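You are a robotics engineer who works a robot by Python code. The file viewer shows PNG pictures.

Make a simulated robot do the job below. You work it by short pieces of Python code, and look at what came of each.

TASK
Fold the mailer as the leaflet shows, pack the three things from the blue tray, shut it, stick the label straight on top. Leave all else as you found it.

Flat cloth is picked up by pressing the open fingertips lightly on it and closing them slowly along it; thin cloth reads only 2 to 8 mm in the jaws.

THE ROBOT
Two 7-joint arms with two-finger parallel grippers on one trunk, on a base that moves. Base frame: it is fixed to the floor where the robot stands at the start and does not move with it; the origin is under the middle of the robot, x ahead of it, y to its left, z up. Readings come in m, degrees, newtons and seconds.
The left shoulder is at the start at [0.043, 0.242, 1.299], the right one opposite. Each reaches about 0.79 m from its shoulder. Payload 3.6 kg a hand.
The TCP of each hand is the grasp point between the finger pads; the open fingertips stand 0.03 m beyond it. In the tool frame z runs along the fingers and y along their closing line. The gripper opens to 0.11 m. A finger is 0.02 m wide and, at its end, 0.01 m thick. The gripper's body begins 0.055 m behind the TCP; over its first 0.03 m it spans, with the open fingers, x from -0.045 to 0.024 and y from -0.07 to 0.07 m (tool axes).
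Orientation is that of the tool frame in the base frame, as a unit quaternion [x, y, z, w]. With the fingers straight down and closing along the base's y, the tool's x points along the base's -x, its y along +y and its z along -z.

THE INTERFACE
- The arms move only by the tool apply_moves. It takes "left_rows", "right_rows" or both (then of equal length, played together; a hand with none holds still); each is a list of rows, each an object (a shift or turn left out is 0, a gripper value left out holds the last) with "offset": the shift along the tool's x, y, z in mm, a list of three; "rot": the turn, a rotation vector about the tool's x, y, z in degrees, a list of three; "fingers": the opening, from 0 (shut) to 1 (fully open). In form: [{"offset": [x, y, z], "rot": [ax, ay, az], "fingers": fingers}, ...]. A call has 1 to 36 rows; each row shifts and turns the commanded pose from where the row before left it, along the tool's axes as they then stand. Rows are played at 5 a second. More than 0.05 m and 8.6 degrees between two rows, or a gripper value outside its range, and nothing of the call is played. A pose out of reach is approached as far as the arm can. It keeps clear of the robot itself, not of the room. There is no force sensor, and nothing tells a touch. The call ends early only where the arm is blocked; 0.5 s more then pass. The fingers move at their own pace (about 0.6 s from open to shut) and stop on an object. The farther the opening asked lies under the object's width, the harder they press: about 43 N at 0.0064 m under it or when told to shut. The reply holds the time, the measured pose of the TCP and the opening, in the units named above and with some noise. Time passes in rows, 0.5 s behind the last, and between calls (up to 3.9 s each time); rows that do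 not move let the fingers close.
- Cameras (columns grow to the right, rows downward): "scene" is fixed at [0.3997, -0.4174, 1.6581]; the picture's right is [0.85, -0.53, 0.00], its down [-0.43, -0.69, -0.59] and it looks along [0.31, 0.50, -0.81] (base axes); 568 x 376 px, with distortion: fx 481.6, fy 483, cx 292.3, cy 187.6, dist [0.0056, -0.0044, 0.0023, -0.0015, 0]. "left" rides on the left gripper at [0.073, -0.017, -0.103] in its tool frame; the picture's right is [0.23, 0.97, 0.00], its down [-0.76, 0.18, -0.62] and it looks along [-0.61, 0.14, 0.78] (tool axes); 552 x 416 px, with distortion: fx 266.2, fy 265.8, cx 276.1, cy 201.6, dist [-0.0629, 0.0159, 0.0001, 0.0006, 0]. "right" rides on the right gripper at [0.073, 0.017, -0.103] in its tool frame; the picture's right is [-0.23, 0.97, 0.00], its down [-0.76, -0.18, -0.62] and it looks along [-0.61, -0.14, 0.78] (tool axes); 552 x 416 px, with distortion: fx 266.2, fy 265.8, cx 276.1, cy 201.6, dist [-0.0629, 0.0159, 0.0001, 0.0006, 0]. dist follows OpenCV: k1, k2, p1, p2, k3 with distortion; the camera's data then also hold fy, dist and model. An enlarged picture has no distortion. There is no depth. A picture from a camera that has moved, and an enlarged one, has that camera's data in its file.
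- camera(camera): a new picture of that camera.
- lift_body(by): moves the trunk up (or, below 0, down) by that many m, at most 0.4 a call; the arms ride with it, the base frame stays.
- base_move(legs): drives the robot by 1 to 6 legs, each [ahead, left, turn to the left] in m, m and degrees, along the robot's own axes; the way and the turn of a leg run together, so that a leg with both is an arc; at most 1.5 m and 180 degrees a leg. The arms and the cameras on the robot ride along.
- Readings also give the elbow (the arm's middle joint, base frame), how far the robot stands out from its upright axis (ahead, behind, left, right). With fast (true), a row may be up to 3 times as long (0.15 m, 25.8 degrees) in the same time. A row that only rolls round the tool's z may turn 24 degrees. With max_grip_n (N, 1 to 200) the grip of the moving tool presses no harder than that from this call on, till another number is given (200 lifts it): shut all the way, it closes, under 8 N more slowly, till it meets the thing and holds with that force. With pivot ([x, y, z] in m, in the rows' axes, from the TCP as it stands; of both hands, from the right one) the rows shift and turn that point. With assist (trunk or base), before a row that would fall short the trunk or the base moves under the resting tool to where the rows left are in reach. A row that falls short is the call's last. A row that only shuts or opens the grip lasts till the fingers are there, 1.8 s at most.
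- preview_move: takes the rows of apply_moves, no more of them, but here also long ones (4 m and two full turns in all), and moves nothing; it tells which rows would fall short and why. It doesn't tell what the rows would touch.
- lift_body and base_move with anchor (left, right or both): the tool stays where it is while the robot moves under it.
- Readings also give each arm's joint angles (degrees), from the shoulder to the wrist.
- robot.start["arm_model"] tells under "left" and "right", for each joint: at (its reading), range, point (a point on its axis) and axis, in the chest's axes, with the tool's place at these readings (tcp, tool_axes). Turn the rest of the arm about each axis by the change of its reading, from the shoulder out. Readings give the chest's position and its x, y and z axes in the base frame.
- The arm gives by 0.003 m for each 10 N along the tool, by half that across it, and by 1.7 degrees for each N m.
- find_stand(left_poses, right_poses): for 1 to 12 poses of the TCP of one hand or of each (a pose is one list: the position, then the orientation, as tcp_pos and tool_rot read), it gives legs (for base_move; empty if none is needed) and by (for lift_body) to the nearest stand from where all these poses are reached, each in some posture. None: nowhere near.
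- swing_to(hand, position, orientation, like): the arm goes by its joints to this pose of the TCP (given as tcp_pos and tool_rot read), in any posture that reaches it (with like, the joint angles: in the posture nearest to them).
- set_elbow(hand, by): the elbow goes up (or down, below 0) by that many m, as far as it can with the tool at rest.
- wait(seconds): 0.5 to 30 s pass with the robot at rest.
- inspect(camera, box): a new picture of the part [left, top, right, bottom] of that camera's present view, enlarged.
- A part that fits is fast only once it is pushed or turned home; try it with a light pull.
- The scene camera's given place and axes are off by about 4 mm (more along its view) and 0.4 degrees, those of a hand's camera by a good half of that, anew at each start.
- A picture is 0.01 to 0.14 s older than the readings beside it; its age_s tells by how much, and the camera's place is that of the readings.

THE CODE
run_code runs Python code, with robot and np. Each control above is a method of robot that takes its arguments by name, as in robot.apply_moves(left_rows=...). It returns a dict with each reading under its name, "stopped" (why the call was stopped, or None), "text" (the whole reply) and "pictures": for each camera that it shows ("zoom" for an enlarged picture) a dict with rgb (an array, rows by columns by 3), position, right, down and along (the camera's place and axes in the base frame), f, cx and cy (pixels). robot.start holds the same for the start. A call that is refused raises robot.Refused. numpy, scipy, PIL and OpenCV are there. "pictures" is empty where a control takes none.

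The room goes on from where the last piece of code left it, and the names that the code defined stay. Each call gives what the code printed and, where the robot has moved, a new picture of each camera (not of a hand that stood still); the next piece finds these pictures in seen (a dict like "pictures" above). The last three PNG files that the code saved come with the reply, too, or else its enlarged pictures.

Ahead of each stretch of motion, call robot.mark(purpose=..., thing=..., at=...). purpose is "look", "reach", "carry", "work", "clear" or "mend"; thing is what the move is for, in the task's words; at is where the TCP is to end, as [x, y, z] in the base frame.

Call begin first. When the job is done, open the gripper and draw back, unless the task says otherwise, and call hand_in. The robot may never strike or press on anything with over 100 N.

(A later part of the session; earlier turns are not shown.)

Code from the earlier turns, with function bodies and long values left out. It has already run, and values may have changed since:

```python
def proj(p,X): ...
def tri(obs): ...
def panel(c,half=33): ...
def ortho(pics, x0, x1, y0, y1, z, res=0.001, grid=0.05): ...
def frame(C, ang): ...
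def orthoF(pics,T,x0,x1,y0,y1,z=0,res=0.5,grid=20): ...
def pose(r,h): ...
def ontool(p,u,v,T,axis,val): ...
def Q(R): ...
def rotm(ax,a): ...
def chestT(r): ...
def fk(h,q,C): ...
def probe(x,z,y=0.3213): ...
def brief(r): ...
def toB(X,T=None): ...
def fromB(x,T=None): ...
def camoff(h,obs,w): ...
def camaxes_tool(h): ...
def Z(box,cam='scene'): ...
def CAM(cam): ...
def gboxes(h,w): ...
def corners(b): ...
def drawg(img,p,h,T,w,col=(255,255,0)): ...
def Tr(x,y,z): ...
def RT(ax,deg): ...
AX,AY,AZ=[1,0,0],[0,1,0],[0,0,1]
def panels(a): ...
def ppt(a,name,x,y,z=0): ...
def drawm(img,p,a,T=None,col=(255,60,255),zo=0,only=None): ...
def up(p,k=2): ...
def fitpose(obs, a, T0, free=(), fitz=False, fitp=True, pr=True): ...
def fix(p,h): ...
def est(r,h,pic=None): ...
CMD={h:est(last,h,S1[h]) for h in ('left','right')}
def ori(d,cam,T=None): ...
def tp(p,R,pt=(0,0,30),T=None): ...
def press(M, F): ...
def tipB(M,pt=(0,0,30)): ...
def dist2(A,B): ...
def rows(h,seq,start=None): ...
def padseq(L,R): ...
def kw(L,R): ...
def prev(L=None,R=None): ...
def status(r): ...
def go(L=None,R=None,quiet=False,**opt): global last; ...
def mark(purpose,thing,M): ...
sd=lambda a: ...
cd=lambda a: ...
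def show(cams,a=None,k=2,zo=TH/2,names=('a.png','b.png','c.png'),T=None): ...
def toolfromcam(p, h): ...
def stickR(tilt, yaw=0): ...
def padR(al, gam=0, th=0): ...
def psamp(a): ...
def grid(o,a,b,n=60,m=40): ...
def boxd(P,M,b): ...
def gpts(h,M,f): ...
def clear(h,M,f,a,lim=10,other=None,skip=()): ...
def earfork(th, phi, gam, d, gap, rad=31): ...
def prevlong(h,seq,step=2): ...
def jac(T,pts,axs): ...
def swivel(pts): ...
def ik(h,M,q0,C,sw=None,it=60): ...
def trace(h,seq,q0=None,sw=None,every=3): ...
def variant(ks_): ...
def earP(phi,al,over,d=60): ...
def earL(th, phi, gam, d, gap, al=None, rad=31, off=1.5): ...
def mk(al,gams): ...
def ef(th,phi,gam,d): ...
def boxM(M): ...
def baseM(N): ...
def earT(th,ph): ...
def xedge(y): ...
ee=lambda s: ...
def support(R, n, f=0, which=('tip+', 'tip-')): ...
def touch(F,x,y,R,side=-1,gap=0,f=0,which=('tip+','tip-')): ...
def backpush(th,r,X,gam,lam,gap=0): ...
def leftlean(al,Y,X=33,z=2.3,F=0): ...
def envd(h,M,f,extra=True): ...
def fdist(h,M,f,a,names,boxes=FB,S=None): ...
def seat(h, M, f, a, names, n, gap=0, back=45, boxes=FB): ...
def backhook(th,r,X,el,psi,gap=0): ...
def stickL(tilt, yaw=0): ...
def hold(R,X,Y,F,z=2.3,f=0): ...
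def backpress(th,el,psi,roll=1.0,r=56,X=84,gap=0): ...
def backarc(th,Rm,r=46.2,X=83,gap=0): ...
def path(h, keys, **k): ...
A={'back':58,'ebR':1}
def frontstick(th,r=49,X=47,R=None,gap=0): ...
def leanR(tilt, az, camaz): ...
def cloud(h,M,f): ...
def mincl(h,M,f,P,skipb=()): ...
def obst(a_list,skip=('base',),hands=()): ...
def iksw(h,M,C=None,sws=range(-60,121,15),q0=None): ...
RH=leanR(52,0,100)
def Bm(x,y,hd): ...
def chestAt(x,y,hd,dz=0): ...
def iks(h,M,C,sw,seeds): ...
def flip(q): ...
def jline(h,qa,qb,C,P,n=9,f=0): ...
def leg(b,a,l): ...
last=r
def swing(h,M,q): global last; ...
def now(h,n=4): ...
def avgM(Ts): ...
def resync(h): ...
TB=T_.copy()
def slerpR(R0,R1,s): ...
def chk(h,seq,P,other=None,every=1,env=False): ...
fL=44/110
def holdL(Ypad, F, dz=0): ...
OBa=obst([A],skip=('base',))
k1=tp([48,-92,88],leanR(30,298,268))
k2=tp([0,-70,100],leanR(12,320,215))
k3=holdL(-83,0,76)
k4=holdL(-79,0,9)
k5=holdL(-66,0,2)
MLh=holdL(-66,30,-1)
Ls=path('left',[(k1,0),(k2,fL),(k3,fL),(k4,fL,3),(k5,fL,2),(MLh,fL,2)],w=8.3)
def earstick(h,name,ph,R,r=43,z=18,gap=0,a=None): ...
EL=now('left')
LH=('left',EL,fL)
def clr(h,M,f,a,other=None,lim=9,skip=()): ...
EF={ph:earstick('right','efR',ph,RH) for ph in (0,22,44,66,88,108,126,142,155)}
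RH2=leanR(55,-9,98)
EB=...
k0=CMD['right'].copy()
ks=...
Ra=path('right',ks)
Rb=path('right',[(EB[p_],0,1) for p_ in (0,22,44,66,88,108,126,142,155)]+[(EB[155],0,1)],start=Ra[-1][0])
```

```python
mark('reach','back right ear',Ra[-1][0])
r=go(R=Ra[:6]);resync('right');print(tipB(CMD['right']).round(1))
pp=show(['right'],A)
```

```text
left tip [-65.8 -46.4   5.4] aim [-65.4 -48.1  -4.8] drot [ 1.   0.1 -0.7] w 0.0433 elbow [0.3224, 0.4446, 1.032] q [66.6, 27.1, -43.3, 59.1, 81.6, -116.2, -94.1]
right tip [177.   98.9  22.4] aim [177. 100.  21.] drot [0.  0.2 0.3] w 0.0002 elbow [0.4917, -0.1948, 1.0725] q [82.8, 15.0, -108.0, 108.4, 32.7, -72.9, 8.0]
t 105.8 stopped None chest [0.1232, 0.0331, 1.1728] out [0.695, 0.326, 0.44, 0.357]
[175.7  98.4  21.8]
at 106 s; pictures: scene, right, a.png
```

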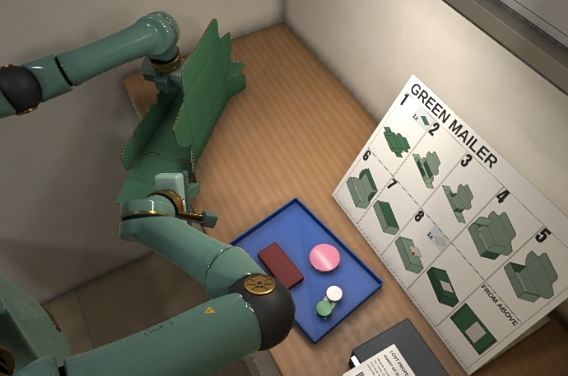

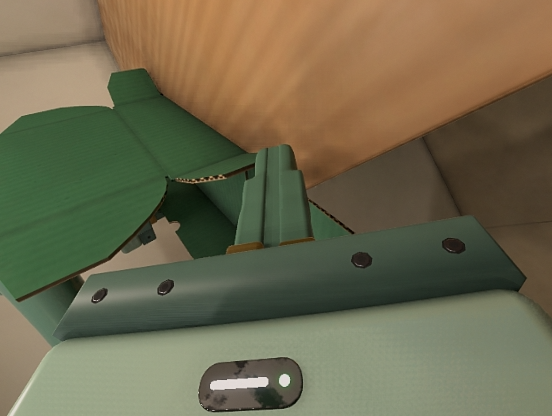

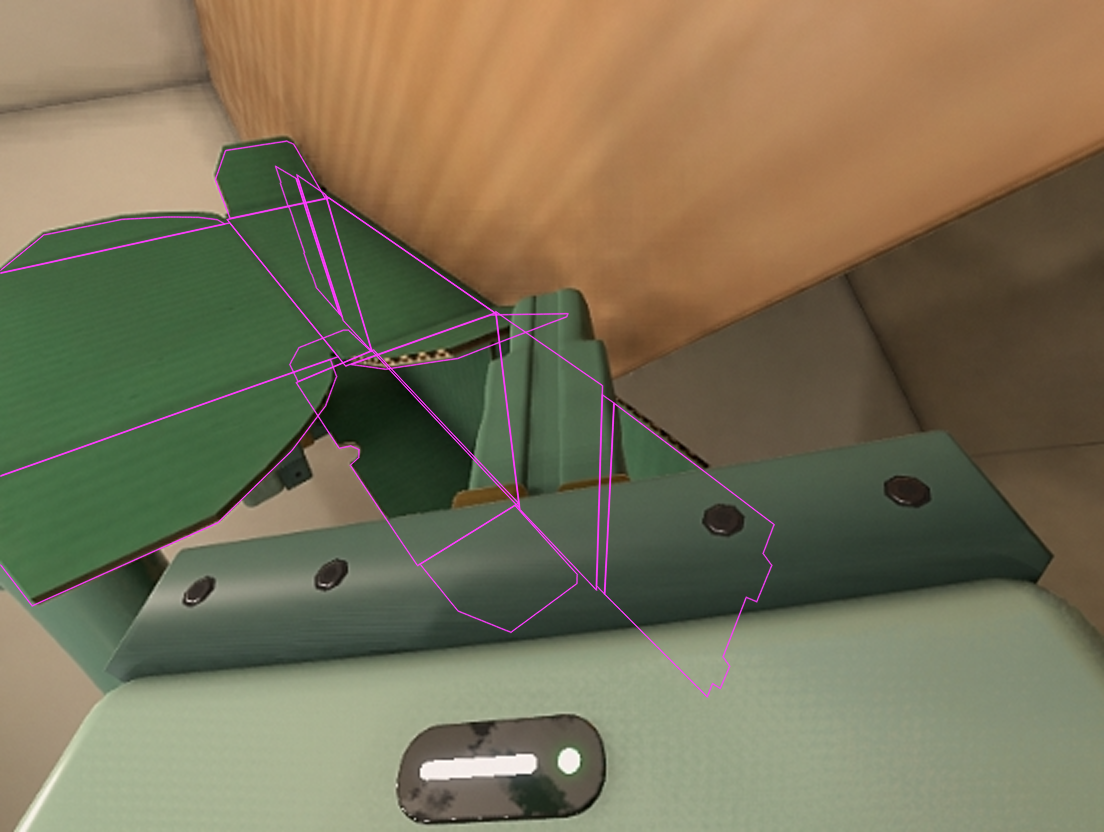

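```python
Rs=path('right',[(tp([158,110,19],RH),0,1),(earstick('right','ebR',-22,RH,gap=1),0,1)]+[(EB[p_],0,1) for p_ in (0,22,44,66,88,108,126,142,155)]+[(EB[155],0,1)])
mark('work','back right ear (fold in)',EB[155])
r=go(R=Rs)
pp=show(['scene','left','right'],{**A,'ebR':150})
```

```text
left tip [-66.1 -47.2   4.6] aim [-65.4 -48.1  -4.8] drot [ 1.   0.2 -0.5] w 0.0434 elbow [0.3231, 0.4467, 1.032] q [66.6, 27.2, -43.3, 59.4, 81.6, -116.4, -93.7]
right tip [70.1 38.2 17. ] aim [70.2 37.7 18.4] drot [-0.2 -0.2 -0.2] w 0.0002 elbow [0.4568, -0.0621, 1.0659] q [81.2, -10.1, -106.8, 74.5, 37.3, -72.5, 5.1]
t 109.2 stopped None chest [0.1226, 0.0342, 1.1708] out [0.695, 0.326, 0.441, 0.304]
at 109 s; pictures: scene, right, a.png, b.png, c.png
```

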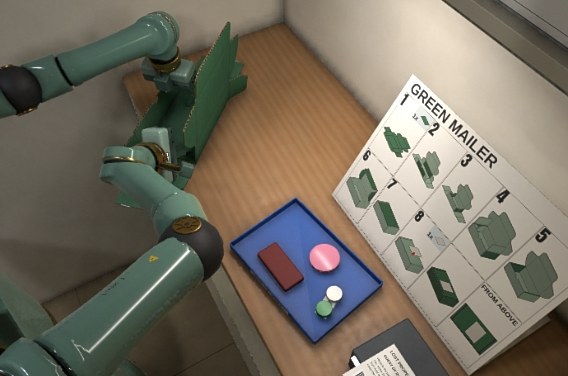

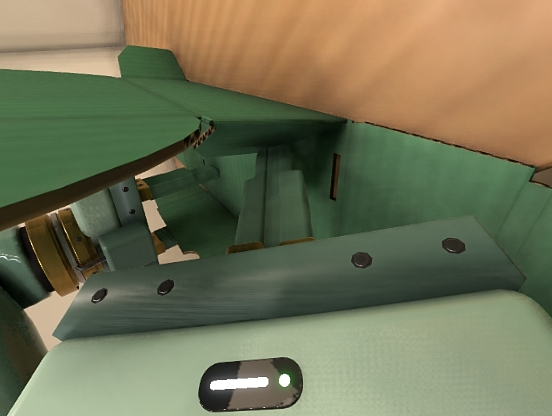

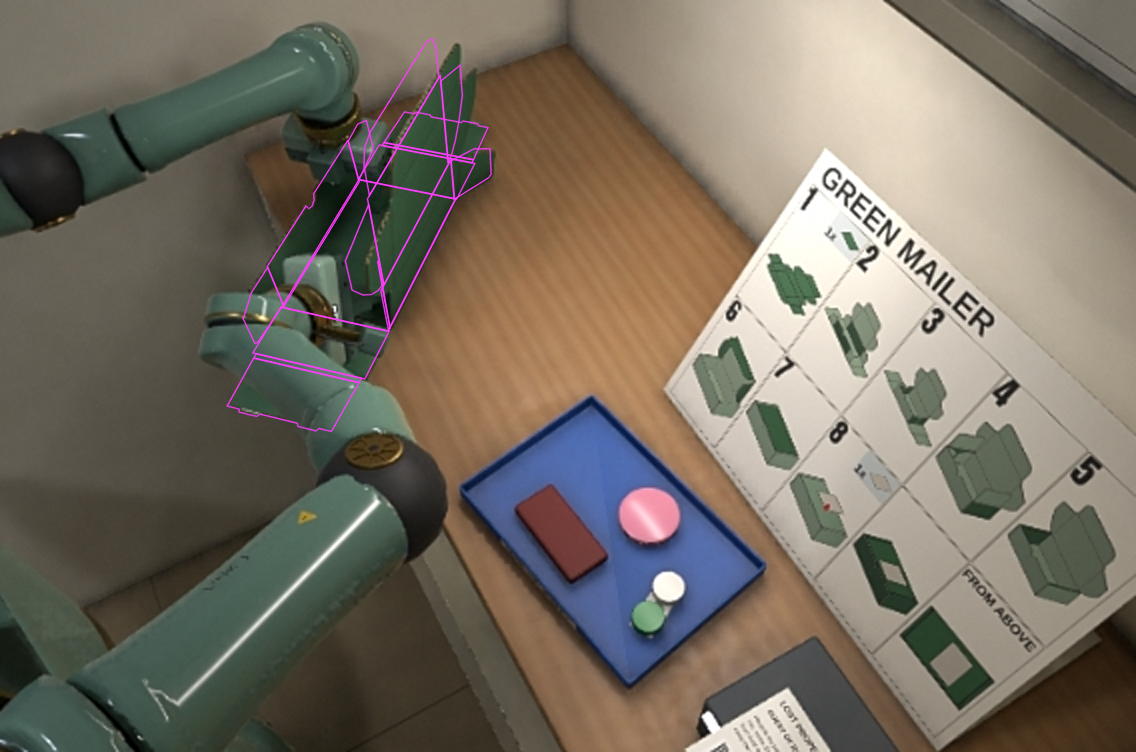

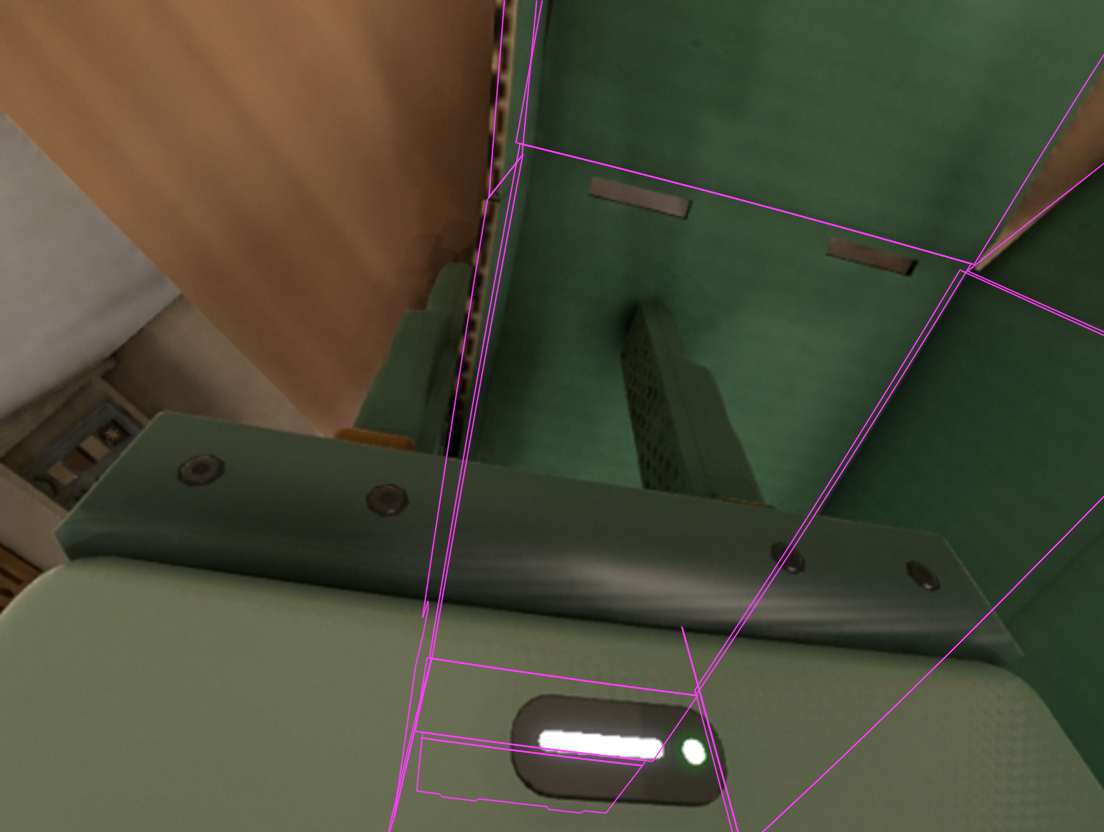

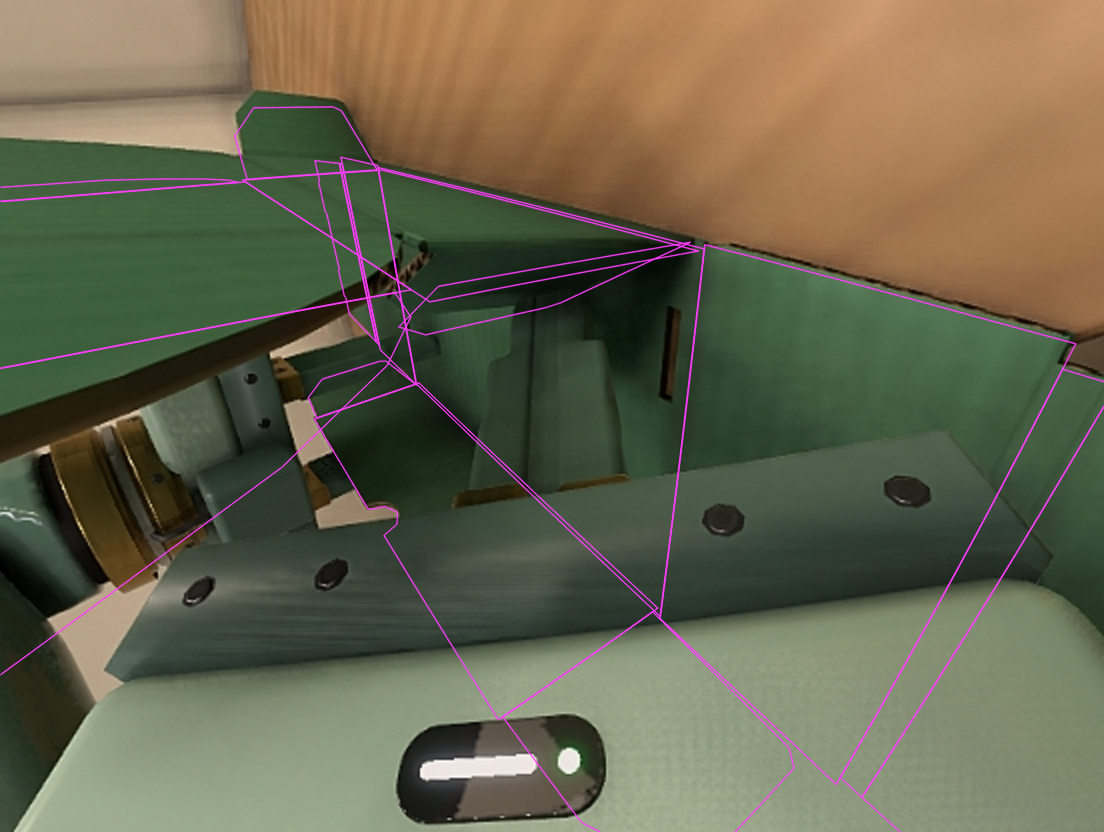

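```python
ps,pl,pr=pp
obs=[(pr,420,243,'back',105,66,0),(pr,243,155,'back',-105,66,-1.15),(pr,254,91,'ebL',-60,47,0),(pr,340,100,'ebL',-60,6,0),(ps,458,44,'tuck',-86,52.5,0),(ps,474,70,'dL',-57,97,0)]
T_,a_=fitpose(obs,{**A,'back':78},TB,free=['back','lid','ebL'],fitp=False)
E=now('right')
for ph in (140,144,148,152): print(ph,round(fdist('right',E,0,{**a_,'ebR':ph},['ebR']),1))
za=Z([150,90,390,230],'right');show([za],{**a_,'ebR':147})
```

```text
d [0. 0. 0. 0.] C [0.6062 0.3848 0.8303] ang -47.4 {'back': np.float64(80.6), 'lid': np.float64(0.7), 'ebL': np.float64(-31.1)} res [ 1.   0.8 -2.1  0.6  2.  -0.2 -0.7  0.1 -0.9  0.7  1.7 -1.3]
140 -5.4
144 -3.8
148 -2.5
152 -0.5
at 109 s; pictures: a.png
```

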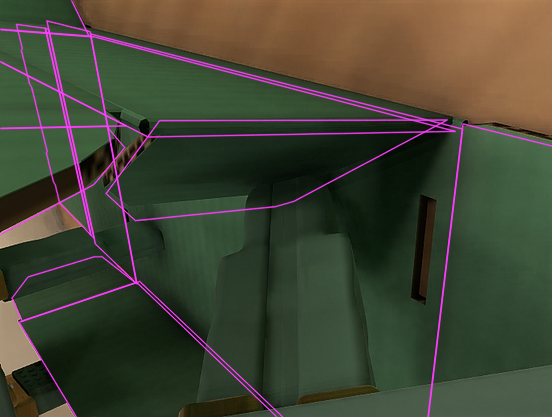

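```python
EF={ph:earstick('right','efR',ph,RH2 if ph>100 else (slerpR(RH,RH2,0.5) if ph>70 else RH)) for ph in (0,22,44,66,88,108,126,142,155)}
Mn=tp([178,-66,21],RH)
Rs=path('right',[(EB[p_],0,1) for p_ in (138 if False else 126,100 if False else 88)]+[(tp([140,12,20],RH),0,1),(tp([170,-22,21],RH),0,2),(Mn,0,2)])
Rs=path('right',[(EB[142],0,1),(EB[108],0,1),(tp([124,16,19],slerpR(RH,RH2,0.5)),0,1),(tp([152,0,20],RH),0,1),(tp([174,-32,21],RH),0,1),(Mn,0,1)])
chk('right',Rs,obst([A],skip=('ebR',)),LH);trace('right',Rs+[(EF[0],0),(EF[22],0),(EF[66],0),(EF[108],0),(EF[155],0)],every=1)
mark('reach','front right ear',EF[0])
r=go(R=Rs)
pp=show(['scene','right'],{**A,'ebR':90,'back':85})
```

```text
right 0:7.4tip+/z8 1:7.3tip+/z8 2:8.6tip+/z9 3:10.2tip+/z11 4:10.7tip+/z12 5:10.8tip+/z12 6:7.0tip-/z12
0 [  81.  -10. -107.   76.   37.  -75.    6.] sw -90 elb [ 0.45 -0.06  1.06]  
1 [  80.   -9. -107.   82.   37.  -80.   10.] sw -88 elb [ 0.45 -0.07  1.06]  
2 [  80.   -5. -107.   90.   38.  -80.   10.] sw -87 elb [ 0.46 -0.09  1.06]  
3 [  80.   -3. -106.   97.   38.  -80.   11.] sw -86 elb [ 0.47 -0.1   1.06]  
4 [  79.   -4. -106.   98.   38.  -84.   14.] sw -84 elb [ 0.46 -0.1   1.05]  
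5 [  77.   -6. -106.   99.   39.  -88.   15.] sw -83 elb [ 0.45 -0.09  1.05]  
6 [  75.  -11. -106.   95.   40.  -91.   17.] sw -80 elb [ 0.44 -0.06  1.04]  
7 [  76.  -15. -106.   86.   39.  -85.   13.] sw -82 elb [ 0.43 -0.04  1.05]  
8 [  77.  -12. -106.   89.   39.  -84.   13.] sw -83 elb [ 0.44 -0.05  1.05]  
9 [  79.   -9. -106.   88.   38.  -78.   10.] sw -85 elb [ 0.45 -0.07  1.06]  
10 [  78.  -16. -107.   77.   38.  -83.   10.] sw -86 elb [ 0.43 -0.04  1.05]  
11 [  78.  -21. -107.   66.   38.  -76.    6.] sw -87 elb [ 0.42 -0.01  1.06]  
left tip [-66.3 -45.6   5.6] aim [-65.4 -48.1  -4.8] drot [ 1.   0.1 -0.5] w 0.0433 elbow [0.3197, 0.4439, 1.0328] q [66.6, 27.1, -43.3, 59.2, 81.5, -116.2, -93.9]
right tip [179.7 -63.1  21.2] aim [178. -66.  21.] drot [-0.  -0.1 -0.2] w 0.0002 elbow [0.4391, -0.0593, 1.0355] q [74.8, -11.0, -105.8, 95.6, 39.7, -91.6, 16.4]
t 111.1 stopped None chest [0.1236, 0.0321, 1.1719] out [0.696, 0.326, 0.44, 0.305]
at 111 s; pictures: scene, right, a.png, b.png
```

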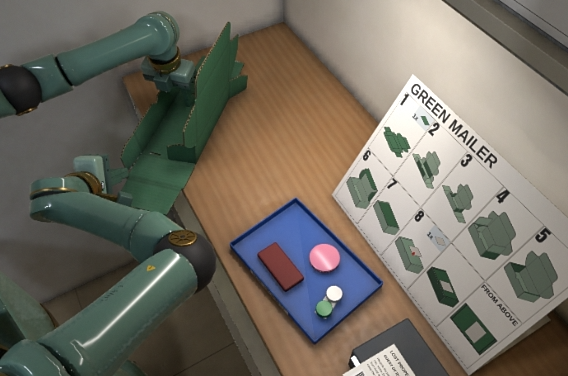

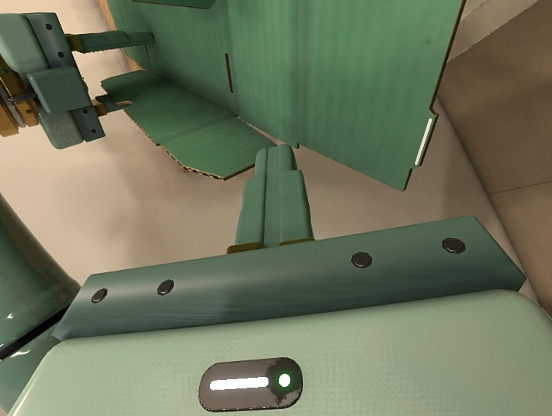

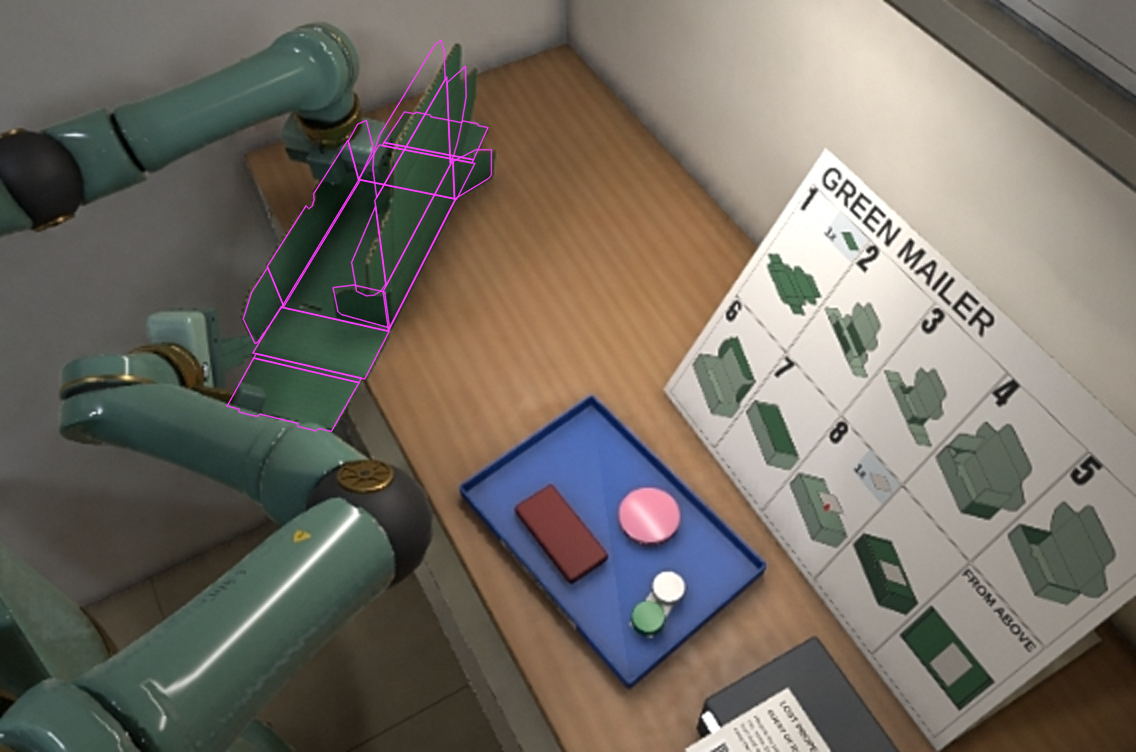

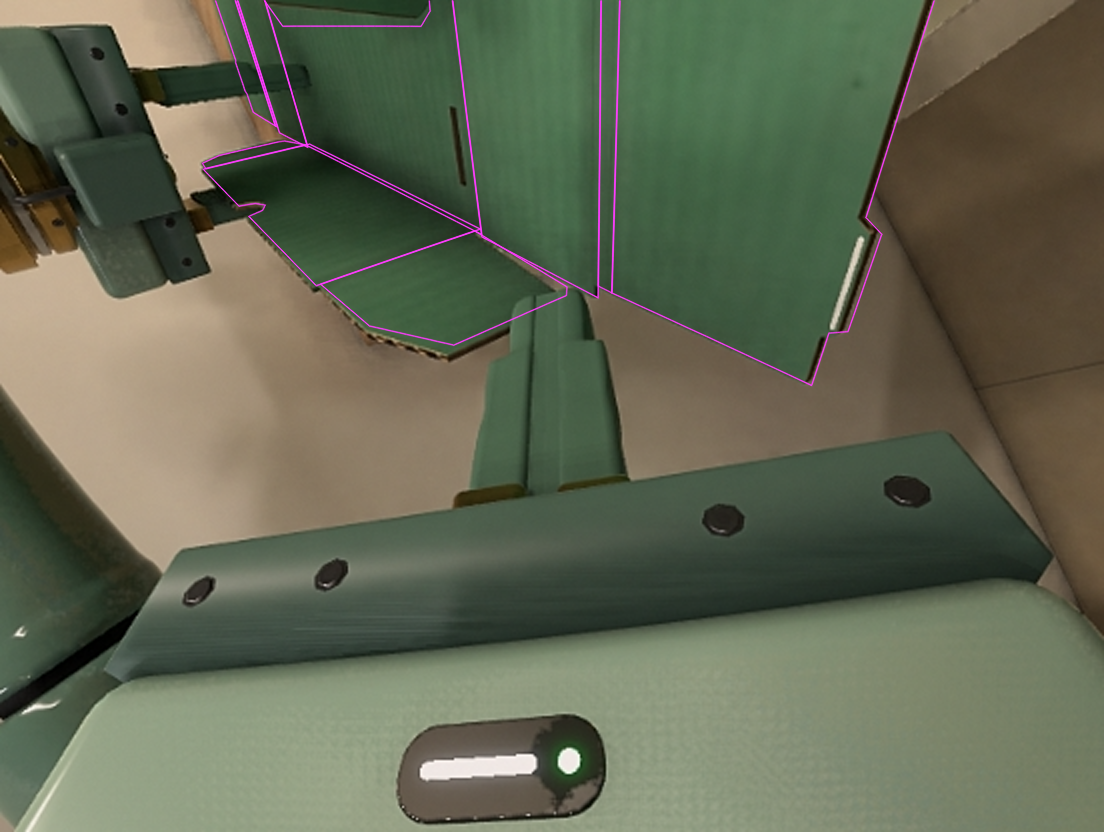

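```python
A.update(back=80.6,ebR=90,lid=0.7,ebL=-31,front=88.5,efR=-4)
resync('right');print(tipB(CMD['right']).round(1))
EF={ph:earstick('right','efR',ph,RH) for ph in (0,22,44,66,88,108,126,142,154)}
for ph in (88,108,126,154): print(ph,clr('right',EF[ph],0,{**A,'efR':ph},LH))
Rs=path('right',[(tp([175,-82,20],RH),0,1),(tp([152,-84,18],RH),0,1)]+[(EF[p_],0,1) for p_ in (0,22,44,66,88,108,126,142,154)]+[(EF[154],0,1)])
chk('right',Rs[:3],obst([A],skip=()),LH);prev(R=Rs)
mark('work','front right ear (fold in)',EF[154])
r=go(R=Rs)
pp=show(['scene','right'],{**A,'efR':152})
```

```text
[178.4 -64.   21.4]
88 {'tip+|table': 8.9, 'tip+|efR': 6.4, 'tip+|oR': 6.6, 'tip-|efR': 0.0}
108 {'tip+|table': 8.9, 'tip+|base': 6.7, 'tip+|efR': 5.3, 'tip+|oR': 6.7, 'tip-|efR': 0.0}
126 {'tip+|base': 7.3, 'tip+|efR': 4.7, 'tip-|efR': 0.1}
154 {'tip+|base': 7.2, 'tip+|efR': 3.9, 'tip-|efR': 0.0, 'fin-|efR': 7.1}
right 0:5.9tip-/z11 1:3.4tip+/z9 2:-2.7tip+/z9
right_rows 12 max step 23.2 0.2
every row is in reach
left tip [-66.5 -45.3   5.7] aim [-65.4 -48.1  -4.8] drot [ 1.1  0.2 -0.4] w 0.0434 elbow [0.3197, 0.4439, 1.0328] q [66.6, 27.1, -43.3, 59.2, 81.4, -116.0, -93.8]
right tip [ 73.8 -34.5  18.2] aim [ 71.9 -34.3  18.3] drot [ 0.1 -0.3 -0.2] w 0.0002 elbow [0.4377, -0.0323, 1.0662] q [80.3, -16.4, -105.8, 70.5, 39.9, -65.8, 0.7]
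t 113.8 stopped None chest [0.1236, 0.0322, 1.1721] out [0.696, 0.326, 0.44, 0.309]
at 114 s; pictures: scene, right, a.png, b.png
```

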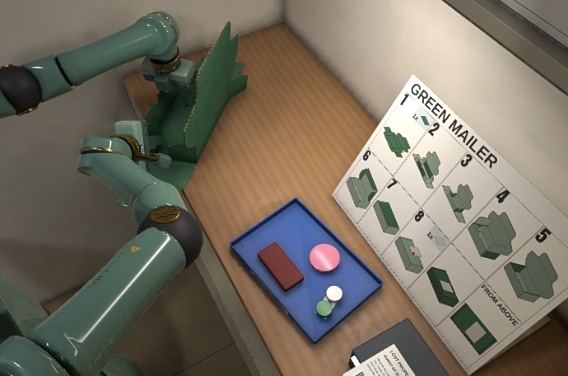

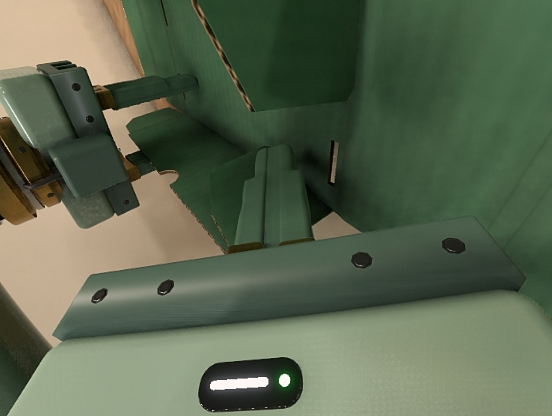

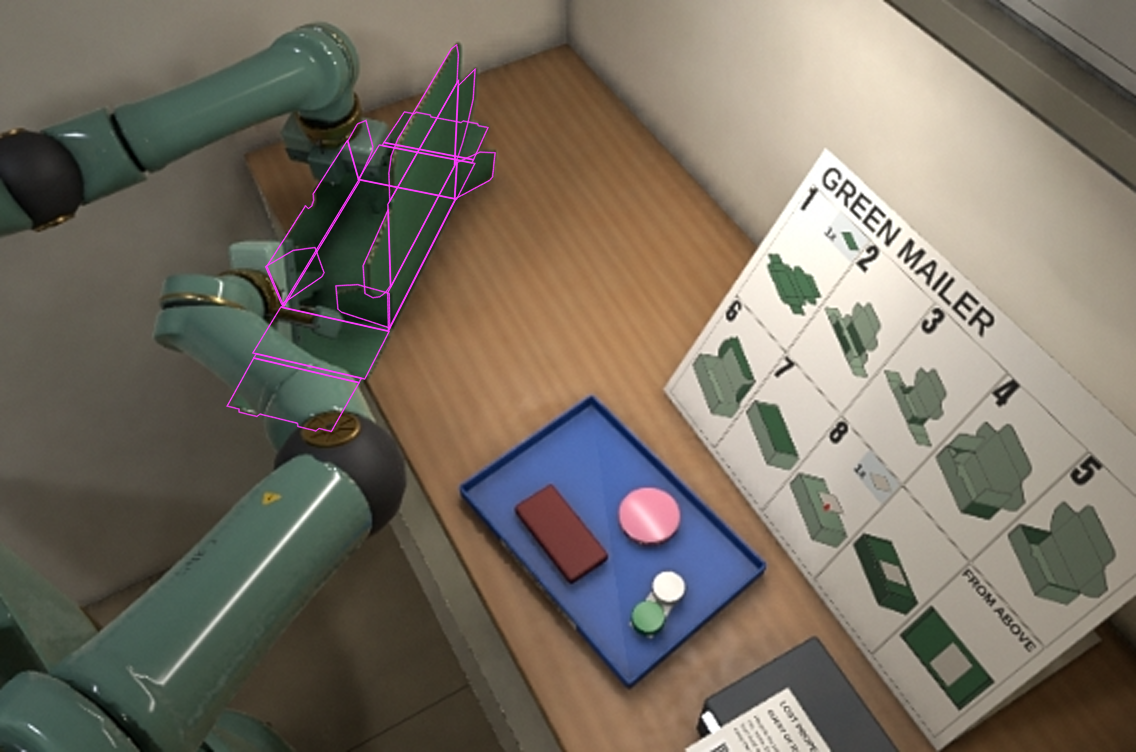

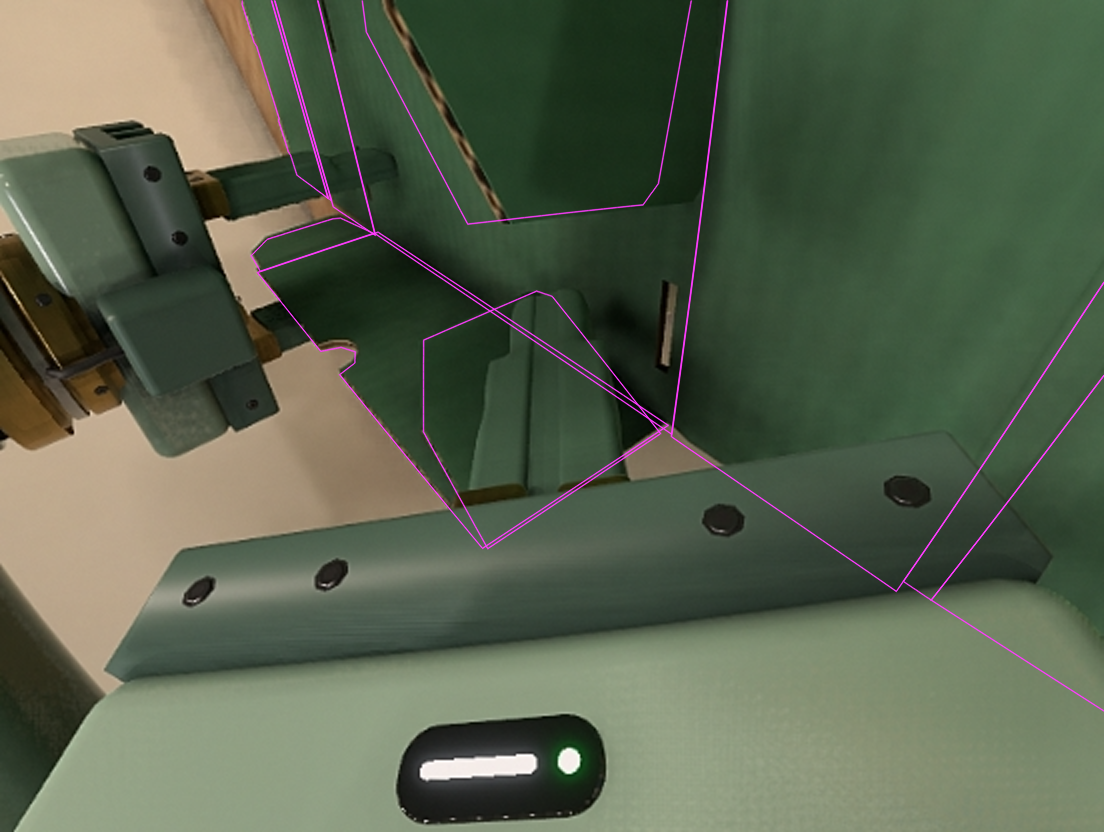

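```python
ps,pr=pp
obs=[(pr,510,221,'ebR',60,47,-1.15),(pr,694,201,'ebR',60,6,-1.15),(pr,422,340,'efR',60,-47,-1.15),(pr,420,432,'efR',35,-61.5,-1.15)]
T_,a_=fitpose(obs,{**A,'efR':150},TB,free=['ebR','efR'],fitp=False)
za=Z([150,120,350,270],'right');zb=Z([170,0,380,130],'right');show([za,zb],a_)
```

```text
d [0. 0. 0. 0.] C [0.6062 0.3848 0.8303] ang -47.4 {'ebR': np.float64(80.3), 'efR': np.float64(154.7)} res [ 0.2  2.5 -0.5  2.6  0.3  0.2  0.8 -0.4]
at 114 s; pictures: a.png, b.png
```

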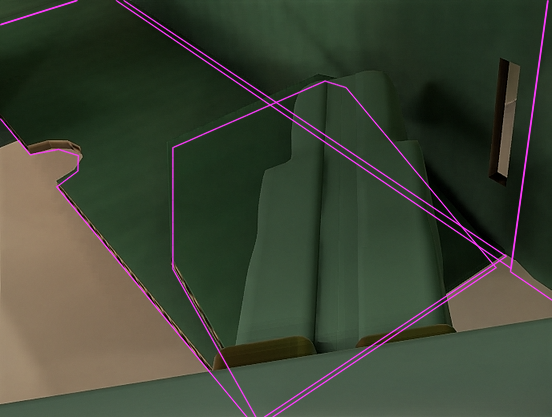

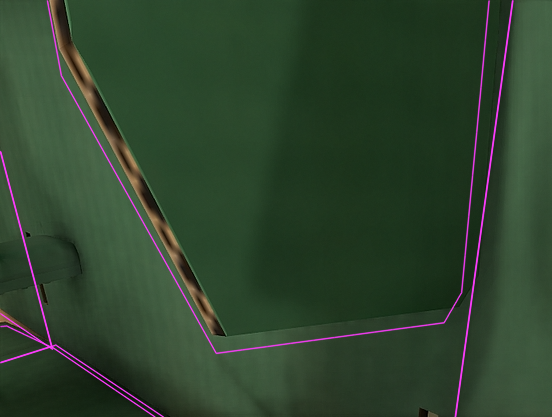

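```python
A.update(ebR=80.3,efR=88)
def sideR(lam,gam=0,yaw=0,s=1,cam=1):
    # closing axis in the X-Z plane; tool leans outward (toward s*X) by lam, toward -Y by gam; camera toward cam*Y; yaw about Z
    z=np.array([-s*sd(lam),0,-cd(lam)]);x=np.array([0,cam*1.,0])
    z,x=z*cd(gam)+np.array([0,1.,0])*sd(gam),x*cd(gam)-cam*z*sd(gam)
    Rz=rotm(AZ,np.radians(yaw));return ori(Rz@z,Rz@x)
def chain(S,th,ph=0,sp=None):
    sp=(min(0.75*ph,100) if ph<140 else 100-(ph-140)/4) if sp is None else sp
    return {'o'+S:th,'s'+S:sp,'i'+S:ph-sp}
def inner_sign(R,s):  # sign of tool y that points to the inner/upper finger
    y=TB[:3,:3].T@R[:,1];return 1 if (-s*y[0]+y[2])>0 else -1
def liftpose(h,S,th,R,w,Y,ph=0,d=45,gap=0):
    s=1 if S=='R' else -1;a={**A,**chain(S,th,ph)};F=panels(a)['i'+S][0];g=inner_sign(R,s);n='+' if g>0 else '-'
    M=tp((F@np.array([s*d,Y,0,1]))[:3],R,(0,g*(w/2+8),30))
    return seat(h,M,w/110,a,['i'+S],F[:3,2],gap,back=50,boxes=('tip'+n,'fin'+n))
def rollpose(h,S,ph,lam,w,Y,gam=0,cam=1,og=0.8,th=90):
    # outer fingertip beside the outer wall; come down till the inner finger meets the inner panel
    s=1 if S=='R' else -1;a={**A,**chain(S,th,ph)};R=sideR(lam,gam,0,s,cam);g=inner_sign(R,s);n='+' if g>0 else '-'
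    M=tp([s*(108.65+og),Y,150],R,(0,-g*w/2,30));Sx=psamp(a)
    for _ in range(400):
        dd=fdist(h,M,w/110,a,['i'+S],('tip'+n,'fin'+n),Sx)
        if dd<0.1 or tipB(M)[2]<6:break
        M[2,3]-=max(dd,0.2)/1000
    F=panels(a)['i'+S][0];p=np.linalg.inv(F)@np.r_[tipB(M,(0,g*w/2,30)),1]
    return M,a,round(s*p[0],1),tipB(M,(0,-g*w/2,30)).round(1)
Y0=-30
for th,yaw in ((-2,25),(10,25),(22,21),(35,16),(48,11),(61,6),(74,2),(88,0)):
    M=liftpose('right','R',th,sideR(56,0,yaw),62,Y0);print(th,tipB(M).round(1),clr('right',M,62/110,{**A,**chain('R',th)},LH))
for ph in (15,30):
    M=liftpose('right','R',90,sideR(56,0,0),62,Y0,ph=ph);print('ph',ph,tipB(M).round(1),clr('right',M,62/110,{**A,**chain('R',90,ph),'ebR':90,'efR':90},LH))
for ph,lam,w in ((45,52,62),(58,44,62),(72,36,58),(86,28,54),(100,20,50),(114,12,46),(128,5,40),(142,1,33),(155,-1,26),(165,-1,19)):
    M,a,d,po=rollpose('right','R',ph,lam,w,Y0,gam=8*(1-max(lam,0)/52));print(ph,lam,w,'d',d,'outer',po,clr('right',M,w/110,{**a,'ebR':90,'efR':90,'back':87},LH))
```

```text
-2 [244.2 -20.8 -63.6] {'tip+|table': -97.6, 'fin+|table': -86.7, 'car+|table': -63.2, 'tip-|table': -37.9, 'fin-|table': -22.8, 'fin-|iR': 0.1, 'car-|table': 0.7, 'rail|table': -65.9, 'body|table': -56.9, 'dark|table': -37.1, 'wrist|table': -15.7, 'cam|table': -30.2, 'arm|table': -5.0}
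10 [247.1 -20.8 -31.4] {'tip+|table': -65.4, 'fin+|table': -54.5, 'car+|table': -31.0, 'tip-|table': -5.7, 'tip-|iR': 6.1, 'fin-|iR': 0.0, 'rail|table': -33.6, 'body|table': -24.7, 'dark|table': -4.9, 'cam|table': 2.0}
22 [242.4 -22.2   0.4] {'tip+|table': -33.6, 'fin+|table': -22.6, 'car+|table': 0.9, 'tip-|iR': 3.5, 'fin-|iR': 0.1, 'rail|table': -1.8, 'body|table': 7.1}
35 [227.8 -24.   32.7] {'tip+|table': -1.3, 'tip-|iR': 0.1, 'fin-|iR': 2.3}
48 [211.  -25.8  53.6] {'tip-|iR': 0.0, 'fin-|iR': 4.5}
61 [189.6 -27.7  70.2] {'tip-|iR': 0.0, 'fin-|iR': 9.0}
74 [164.  -29.2  81.6] {'tip-|iR': 0.1}
88 [134.9 -30.   86.7] {'tip-|iR': 0.0}
ph 15 [117.7 -30.   85.5] {'tip-|iR': 0.0}
ph 30 [105.6 -30.   81. ] {'tip-|iR': 0.1}
45 52 62 d 47.4 outer [109.5 -30.   58.4] {'tip+|efR': 3.3, 'tip+|oR': 1.8, 'tip+|sR': 7.8, 'tip-|iR': 0.0}
58 44 62 d 45.9 outer [109.5 -30.   54.4] {'tip+|efR': 3.4, 'tip+|oR': 1.4, 'tip-|iR': 0.0}
72 36 58 d 42.4 outer [109.5 -30.   51.3] {'tip+|efR': 3.1, 'tip+|oR': 0.6, 'tip-|iR': 0.0, 'cam|dR': 8.8}
86 28 54 d 40.5 outer [109.5 -30.   49.6] {'tip+|efR': 3.4, 'tip+|oR': 1.3, 'tip-|iR': 0.1, 'cam|dR': 8.5}
100 20 50 d 39.6 outer [109.5 -30.   47.2] {'tip+|efR': 3.1, 'tip+|oR': 0.5, 'tip+|sR': 7.8, 'tip-|iR': -0.1}
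114 12 46 d 39.9 outer [109.5 -30.   44.3] {'tip+|efR': 3.5, 'tip+|oR': 1.1, 'tip+|sR': 5.7, 'fin+|oR': 6.3, 'fin+|sR': 6.3, 'tip-|iR': -0.0}
128 5 40 d 39.2 outer [109.5 -30.   41.3] {'tip+|efR': 3.2, 'tip+|oR': 0.8, 'tip+|sR': 3.1, 'fin+|efR': 6.0, 'fin+|oR': 3.1, 'fin+|sR': 3.1, 'tip-|iR': 0.1}
142 1 33 d 38.8 outer [109.5 -30.   37. ] {'tip+|efR': 3.3, 'tip+|oR': 0.8, 'tip+|sR': 2.8, 'tip+|iR': 7.5, 'fin+|efR': 3.8, 'fin+|oR': 1.3, 'fin+|sR': 1.3, 'fin+|iR': 7.2, 'tip-|iR': 0.0}
155 -1 26 d 39.3 outer [109.5 -30.   33. ] {'tip+|efR': 2.8, 'tip+|oR': 0.3, 'tip+|sR': 6.1, 'tip+|iR': 8.6, 'fin+|efR': 2.8, 'fin+|oR': 0.2, 'fin+|sR': 0.2, 'fin+|iR': 6.2, 'tip-|iR': 0.1}
165 -1 19 d 38.4 outer [109.5 -30.   31.3] {'tip+|efR': 2.9, 'tip+|oR': 0.4, 'tip+|sR': 7.7, 'tip+|iR': 8.4, 'fin+|efR': 2.7, 'fin+|oR': 0.2, 'fin+|sR': 0.2, 'fin+|iR': 6.1, 'tip-|iR': 0.0, 'fin-|iR': 7.2}
at 114 s; pictures: none, as the robot has not moved
```

```python
ROLL=((45,52,68),(58,44,68),(72,36,68),(86,28,64),(100,20,60),(114,12,55),(128,5,49),(142,1,41),(155,-1,31),(165,-1,22))
def sidekeys(h,S,Y0,cam=1,gam=10,wl=68,yaws=(25,25,21,16,11,6,2,0),lam0=56):
    s=1 if S=='R' else -1;K=[]
    for th,yaw in zip((-2,10,22,35,48,61,74,88),yaws): K.append((liftpose(h,S,th,sideR(lam0,0,yaw,s,cam),wl,Y0,d=49),wl/110,('th',th)))
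    for ph in (15,30): K.append((liftpose(h,S,90,sideR(lam0,ph/10,0,s,cam),wl,Y0,ph=ph,d=49),wl/110,('ph',ph)))
    for ph,lam,w in ROLL:
        M,a,d,po=rollpose(h,S,ph,lam,w,Y0,gam=min(gam,4+gam*(ph-45)/60),cam=cam);K.append((M,w/110,('ph',ph,d,po[2])))
    return K
KR=sidekeys('right','R',-30)
for M,f,t_ in KR: print(t_,tipB(M).round(1),round(f*110))
for st in [(0.06,0.11,15),(0.07,0.10,17),(0.08,0.09,18)]:
    Cc=chestAt(*st);q=np.array(last['right_joint angles']);print('stand',st)
    for i in (0,3,7,10,13,16,19):
        q,e,pts=ik('right',KR[i][0],q,Cc);w_=KR[i][0][:3,3]-0.19*KR[i][0][:3,2]
        print('  ',KR[i][2][:2],q.round(),round(e,4),pts[3].round(2),'wrist',w_.round(2))
    q,e,pts=ik('left',now('left',2),np.array(last['left_joint angles']),Cc);print('   L',q.round(),round(e,4),pts[3].round(2))
```

```text
('th', -2) [249.8 -20.1 -63. ] 68
('th', 10) [252.2 -20.1 -31.2] 68
('th', 22) [246.  -21.6   3.6] 68
('th', 35) [232.7 -23.5  32.4] 68
('th', 48) [215.2 -25.5  54.3] 68
('th', 61) [193.2 -27.5  71.3] 68
('th', 74) [167.5 -29.2  82.8] 68
('th', 88) [137.4 -30.   88.2] 68
('ph', 15) [118.8 -30.   87. ] 68
('ph', 30) [105.5 -30.   82.1] 68
('ph', 45, np.float64(53.1), np.float64(58.0)) [ 88.5 -30.   84.8] 68
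('ph', 58, np.float64(51.2), np.float64(53.3)) [ 85.  -30.   76.9] 68
('ph', 72, np.float64(51.0), np.float64(48.3)) [ 81.9 -30.   68.2] 68
('ph', 86, np.float64(49.4), np.float64(46.2)) [ 81.2 -30.   61.3] 64
('ph', 100, np.float64(49.0), np.float64(42.7)) [ 81.3 -30.   53. ] 60
('ph', 114, np.float64(49.3), np.float64(39.0)) [ 82.6 -30.   44.7] 55
('ph', 128, np.float64(51.8), np.float64(31.4)) [ 85.  -30.   33.6] 49
('ph', 142, np.float64(52.8), np.float64(25.4)) [ 89.  -30.   25.7] 41
('ph', 155, np.float64(52.9), np.float64(20.5)) [ 94.  -30.   20.2] 31
('ph', 165, np.float64(48.8), np.float64(21.4)) [ 98.5 -30.   21.2] 22
stand (0.06, 0.11, 15)
   ('th', -2) [  70.   29. -122.  119.   -6.  -58.   17.] 0.0 [ 0.46 -0.17  1.02] wrist [0.34 0.06 0.89]
   ('th', 35) [  75.   27. -112.  133.   19.  -81.   17.] 0.0 [ 0.48 -0.15  1.04] wrist [0.32 0.09 0.99]
   ('th', 88) [ 77.  12. -97. 119.  41. -99.  24.] 0.0 [ 0.48 -0.07  1.05] wrist [0.35 0.19 1.04]
   ('ph', 45) [ 80.   6. -94. 106.  47. -96.  19.] 0.0 [ 0.48 -0.03  1.06] wrist [0.38 0.24 1.05]
   ('ph', 86) [  84.   -5.  -90.   85.   79. -105.    8.] 0.0 [0.47 0.03 1.09] wrist [0.43 0.31 1.08]
   ('ph', 128) [  85.  -16.  -87.   57.  100. -112.   -8.] 0.0 [0.44 0.08 1.1 ] wrist [0.48 0.36 1.08]
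   ('ph', 165) [  84.  -18.  -87.   51.  105. -115.  -10.] 0.0 [0.43 0.09 1.09] wrist [0.49 0.37 1.07]
   L [  69.   14.  -48.   57.   79. -118.  -85.] 0.0 [0.33 0.49 1.03]
stand (0.07, 0.1, 17)
   ('th', -2) [  70.   28. -123.  120.   -5.  -63.   19.] 0.0 [ 0.48 -0.16  1.01] wrist [0.34 0.06 0.89]
   ('th', 35) [  73.   26. -111.  134.   20.  -86.   19.] 0.0001 [ 0.49 -0.14  1.03] wrist [0.32 0.09 0.99]
   ('th', 88) [  75.   12.  -95.  120.   41. -104.   25.] 0.0 [ 0.49 -0.06  1.04] wrist [0.35 0.19 1.04]
   ('ph', 45) [  78.    6.  -93.  106.   48. -100.   21.] 0.0 [ 0.49 -0.03  1.05] wrist [0.38 0.24 1.05]
   ('ph', 86) [  82.   -4.  -87.   86.   78. -109.   11.] 0.0 [0.48 0.03 1.08] wrist [0.43 0.31 1.08]
   ('ph', 128) [  83.  -15.  -84.   59.   99. -115.   -5.] 0.0 [0.45 0.08 1.09] wrist [0.48 0.36 1.08]
   ('ph', 165) [  82.  -17.  -84.   53.  104. -119.   -6.] 0.0 [0.45 0.09 1.08] wrist [0.49 0.37 1.07]
   L [  69.   13.  -48.   57.   79. -118.  -86.] 0.0 [0.32 0.48 1.03]
stand (0.08, 0.09, 18)
   ('th', -2) [  69.   26. -123.  121.   -4.  -67.   21.] 0.0 [ 0.49 -0.15  1.01] wrist [0.34 0.06 0.89]
   ('th', 35) [  71.   24. -110.  134.   21.  -90.   21.] 0.0001 [ 0.5  -0.13  1.02] wrist [0.32 0.09 0.99]
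   ('th', 88) [  72.   10.  -94.  119.   41. -107.   26.] 0.0 [ 0.5  -0.06  1.03] wrist [0.35 0.19 1.04]
   ('ph', 45) [  76.    5.  -91.  106.   47. -103.   21.] 0.0 [ 0.5  -0.02  1.04] wrist [0.38 0.24 1.05]
   ('ph', 86) [  79.   -5.  -85.   86.   77. -113.   13.] 0.0 [0.49 0.03 1.07] wrist [0.43 0.31 1.08]
   ('ph', 128) [  81.  -16.  -81.   59.   97. -119.   -2.] 0.0 [0.46 0.08 1.08] wrist [0.48 0.36 1.08]
   ('ph', 165) [  80.  -18.  -81.   53.  102. -122.   -4.] 0.0 [0.45 0.08 1.08] wrist [0.49 0.37 1.07]
   L [  68.   14.  -48.   59.   80. -119.  -86.] 0.0 [0.32 0.48 1.03]
at 114 s; pictures: none, as the robot has not moved
```

```python
TB1=TB.copy()
def seg(p,a,b):
    t_=np.clip((p-a)@(b-a)/((b-a)@(b-a)),0,1);return np.linalg.norm(p-a-t_*(b-a))
def armgap(pr_,pl_):
    Pr=np.vstack([np.linspace(pr_[3],pr_[5],12),np.linspace(pr_[5],pr_[6],3)]);return round(min(min(seg(p,pl_[3],pl_[5]),seg(p,pl_[5],pl_[6])) for p in Pr),3)
def tabled(h,M,f):
    # least distance of the gripper from the table slab (mm)
    P=gpts(h,M,f);dx=xedge(P[:,1])-P[:,0];dz=P[:,2]-0.8303
    return round(float(np.where((dx>0)&(dz>0),np.hypot(dx,dz),np.maximum(dx,dz)).min()*1000),1)
C=chestT(last)
for pose_ in [(0.595,0.31,-20),(0.585,0.31,-16),(0.59,0.30,-24)]:
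    TB=frame([pose_[0],pose_[1],0.8303],pose_[2]);print('pose',pose_,'corner',fromB([248,58,0]).round(3))
    RLn=leanR(4,110,180);Ml=tp([-70,-44,3],RLn);ql_,e,ptl=ik('left',Ml,np.array(last['left_joint angles']),C);print('  L',ql_.round(),ptl[3].round(2))
    K=sidekeys('right','R',-28,gam=7,yaws=(-8,-8,-6,-4,-2,0,0,0),lam0=54);q=np.array(last['right_joint angles'])
    for i in (0,1,3,7,10,13,16,19):
        q,e,pts=ik('right',K[i][0],q,C);print('  ',K[i][2][:2],q.round(),round(e,4),pts[3].round(2),'gap',armgap(pts,ptl),'tab',tabled('right',K[i][0],K[i][1]),'env',min(envd('right',K[i][0],K[i][1]).values()))
TB=TB1.copy()
```

```text
pose (0.595, 0.31, -20) corner [0.565 0.057 0.83 ]
  L [  63.   27.  -44.   70.  100. -133.  -46.] [0.31 0.44 1.02]
   ('th', -2) [  74.   37. -120.  117.   -5.  -46.   11.] 0.0 [ 0.45 -0.32  1.04] gap 0.479 tab -6.4 env 36
   ('th', 10) [  79.   38. -120.  123.    1.  -49.   10.] 0.0 [ 0.46 -0.33  1.06] gap 0.473 tab 7.8 env 41
   ('th', 35) [  91.   37. -121.  128.   13.  -46.    5.] 0.0 [ 0.48 -0.32  1.12] gap 0.442 tab 26.4 env 57
   ('th', 88) [ 104.   22. -118.  115.   29.  -37.    1.] 0.0 [ 0.5  -0.23  1.18] gap 0.344 tab 53.4 env 91
   ('ph', 45) [ 105.   11. -119.  105.   36.  -40.    2.] 0.0 [ 0.5  -0.17  1.19] gap 0.289 tab 50.1 env 118
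   ('ph', 86) [ 125.  -14. -137.   89.   97.  -27.  -32.] 0.0 [ 0.44 -0.06  1.28] gap 0.227 tab 40.4 env 147
   ('ph', 128) [ 113.  -21. -131.   62.  136.  -65.  -58.] 0.0 [ 0.44 -0.02  1.22] gap 0.17 tab 29.2 env 166
   ('ph', 165) [ 110.  -24. -132.   57.  140.  -73.  -59.] 0.0 [ 0.43 -0.01  1.2 ] gap 0.164 tab 19.5 env 159
pose (0.585, 0.31, -16) corner [0.572 0.056 0.83 ]
  L [  61.   30.  -44.   76.  103. -134.  -39.] [0.3  0.45 1.01]
   ('th', -2) [  75.   39. -119.  115.   -8.  -38.    6.] 0.0001 [ 0.45 -0.33  1.05] gap 0.479 tab -17.8 env 22
   ('th', 10) [  80.   41. -121.  121.   -2.  -40.    5.] 0.0 [ 0.45 -0.34  1.07] gap 0.473 tab 7.8 env 27
   ('th', 35) [  94.   39. -123.  126.   11.  -37.    1.] 0.0 [ 0.47 -0.33  1.13] gap 0.443 tab 20.0 env 52
   ('th', 88) [ 106.   22. -121.  115.   25.  -30.   -1.] 0.0 [ 0.5  -0.24  1.19] gap 0.347 tab 53.4 env 86
   ('ph', 45) [ 107.   11. -121.  106.   32.  -34.    2.] 0.0 [ 0.5  -0.18  1.2 ] gap 0.293 tab 50.1 env 115
   ('ph', 86) [ 131.  -19. -144.   91.  106.  -14.  -43.] 0.0 [ 0.42 -0.03  1.3 ] gap 0.232 tab 40.4 env 143
   ('ph', 128) [ 115.  -22. -133.   65.  137.  -61.  -63.] 0.0 [ 0.43 -0.02  1.23] gap 0.175 tab 29.3 env 162
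   ('ph', 165) [ 112.  -24. -135.   61.  142.  -68.  -63.] 0.0 [ 0.43 -0.01  1.21] gap 0.169 tab 19.5 env 156
pose (0.59, 0.3, -24) corner [0.542 0.05  0.83 ]
  L [  63.   26.  -44.   71.  100. -133.  -49.] [0.31 0.44 1.01]
   ('th', -2) [  72.   35. -122.  120.   -4.  -58.   17.] 0.0 [ 0.45 -0.31  1.03] gap 0.477 tab 20.4 env 65
   ('th', 10) [  76.   37. -121.  126.    2.  -61.   15.] 0.0 [ 0.46 -0.32  1.05] gap 0.468 tab 32.5 env 69
   ('th', 35) [  88.   36. -120.  132.   14.  -58.   10.] 0.0 [ 0.48 -0.31  1.1 ] gap 0.437 tab 46.9 env 77
   ('th', 88) [ 100.   22. -115.  119.   31.  -48.    5.] 0.0 [ 0.5  -0.24  1.16] gap 0.341 tab 54.3 env 99
   ('ph', 45) [ 102.   12. -115.  109.   38.  -50.    5.] 0.0 [ 0.5  -0.18  1.17] gap 0.286 tab 50.6 env 116
   ('ph', 86) [ 117.   -7. -125.   92.   87.  -45.  -21.] 0.0 [ 0.47 -0.09  1.25] gap 0.224 tab 41.5 env 146
   ('ph', 128) [ 110.  -18. -125.   66.  127.  -70.  -47.] 0.0 [ 0.45 -0.03  1.21] gap 0.167 tab 30.5 env 163
   ('ph', 165) [ 108.  -20. -126.   61.  133.  -77.  -49.] 0.0 [ 0.44 -0.02  1.19] gap 0.162 tab 19.5 env 157
at 114 s; pictures: none, as the robot has not moved
```

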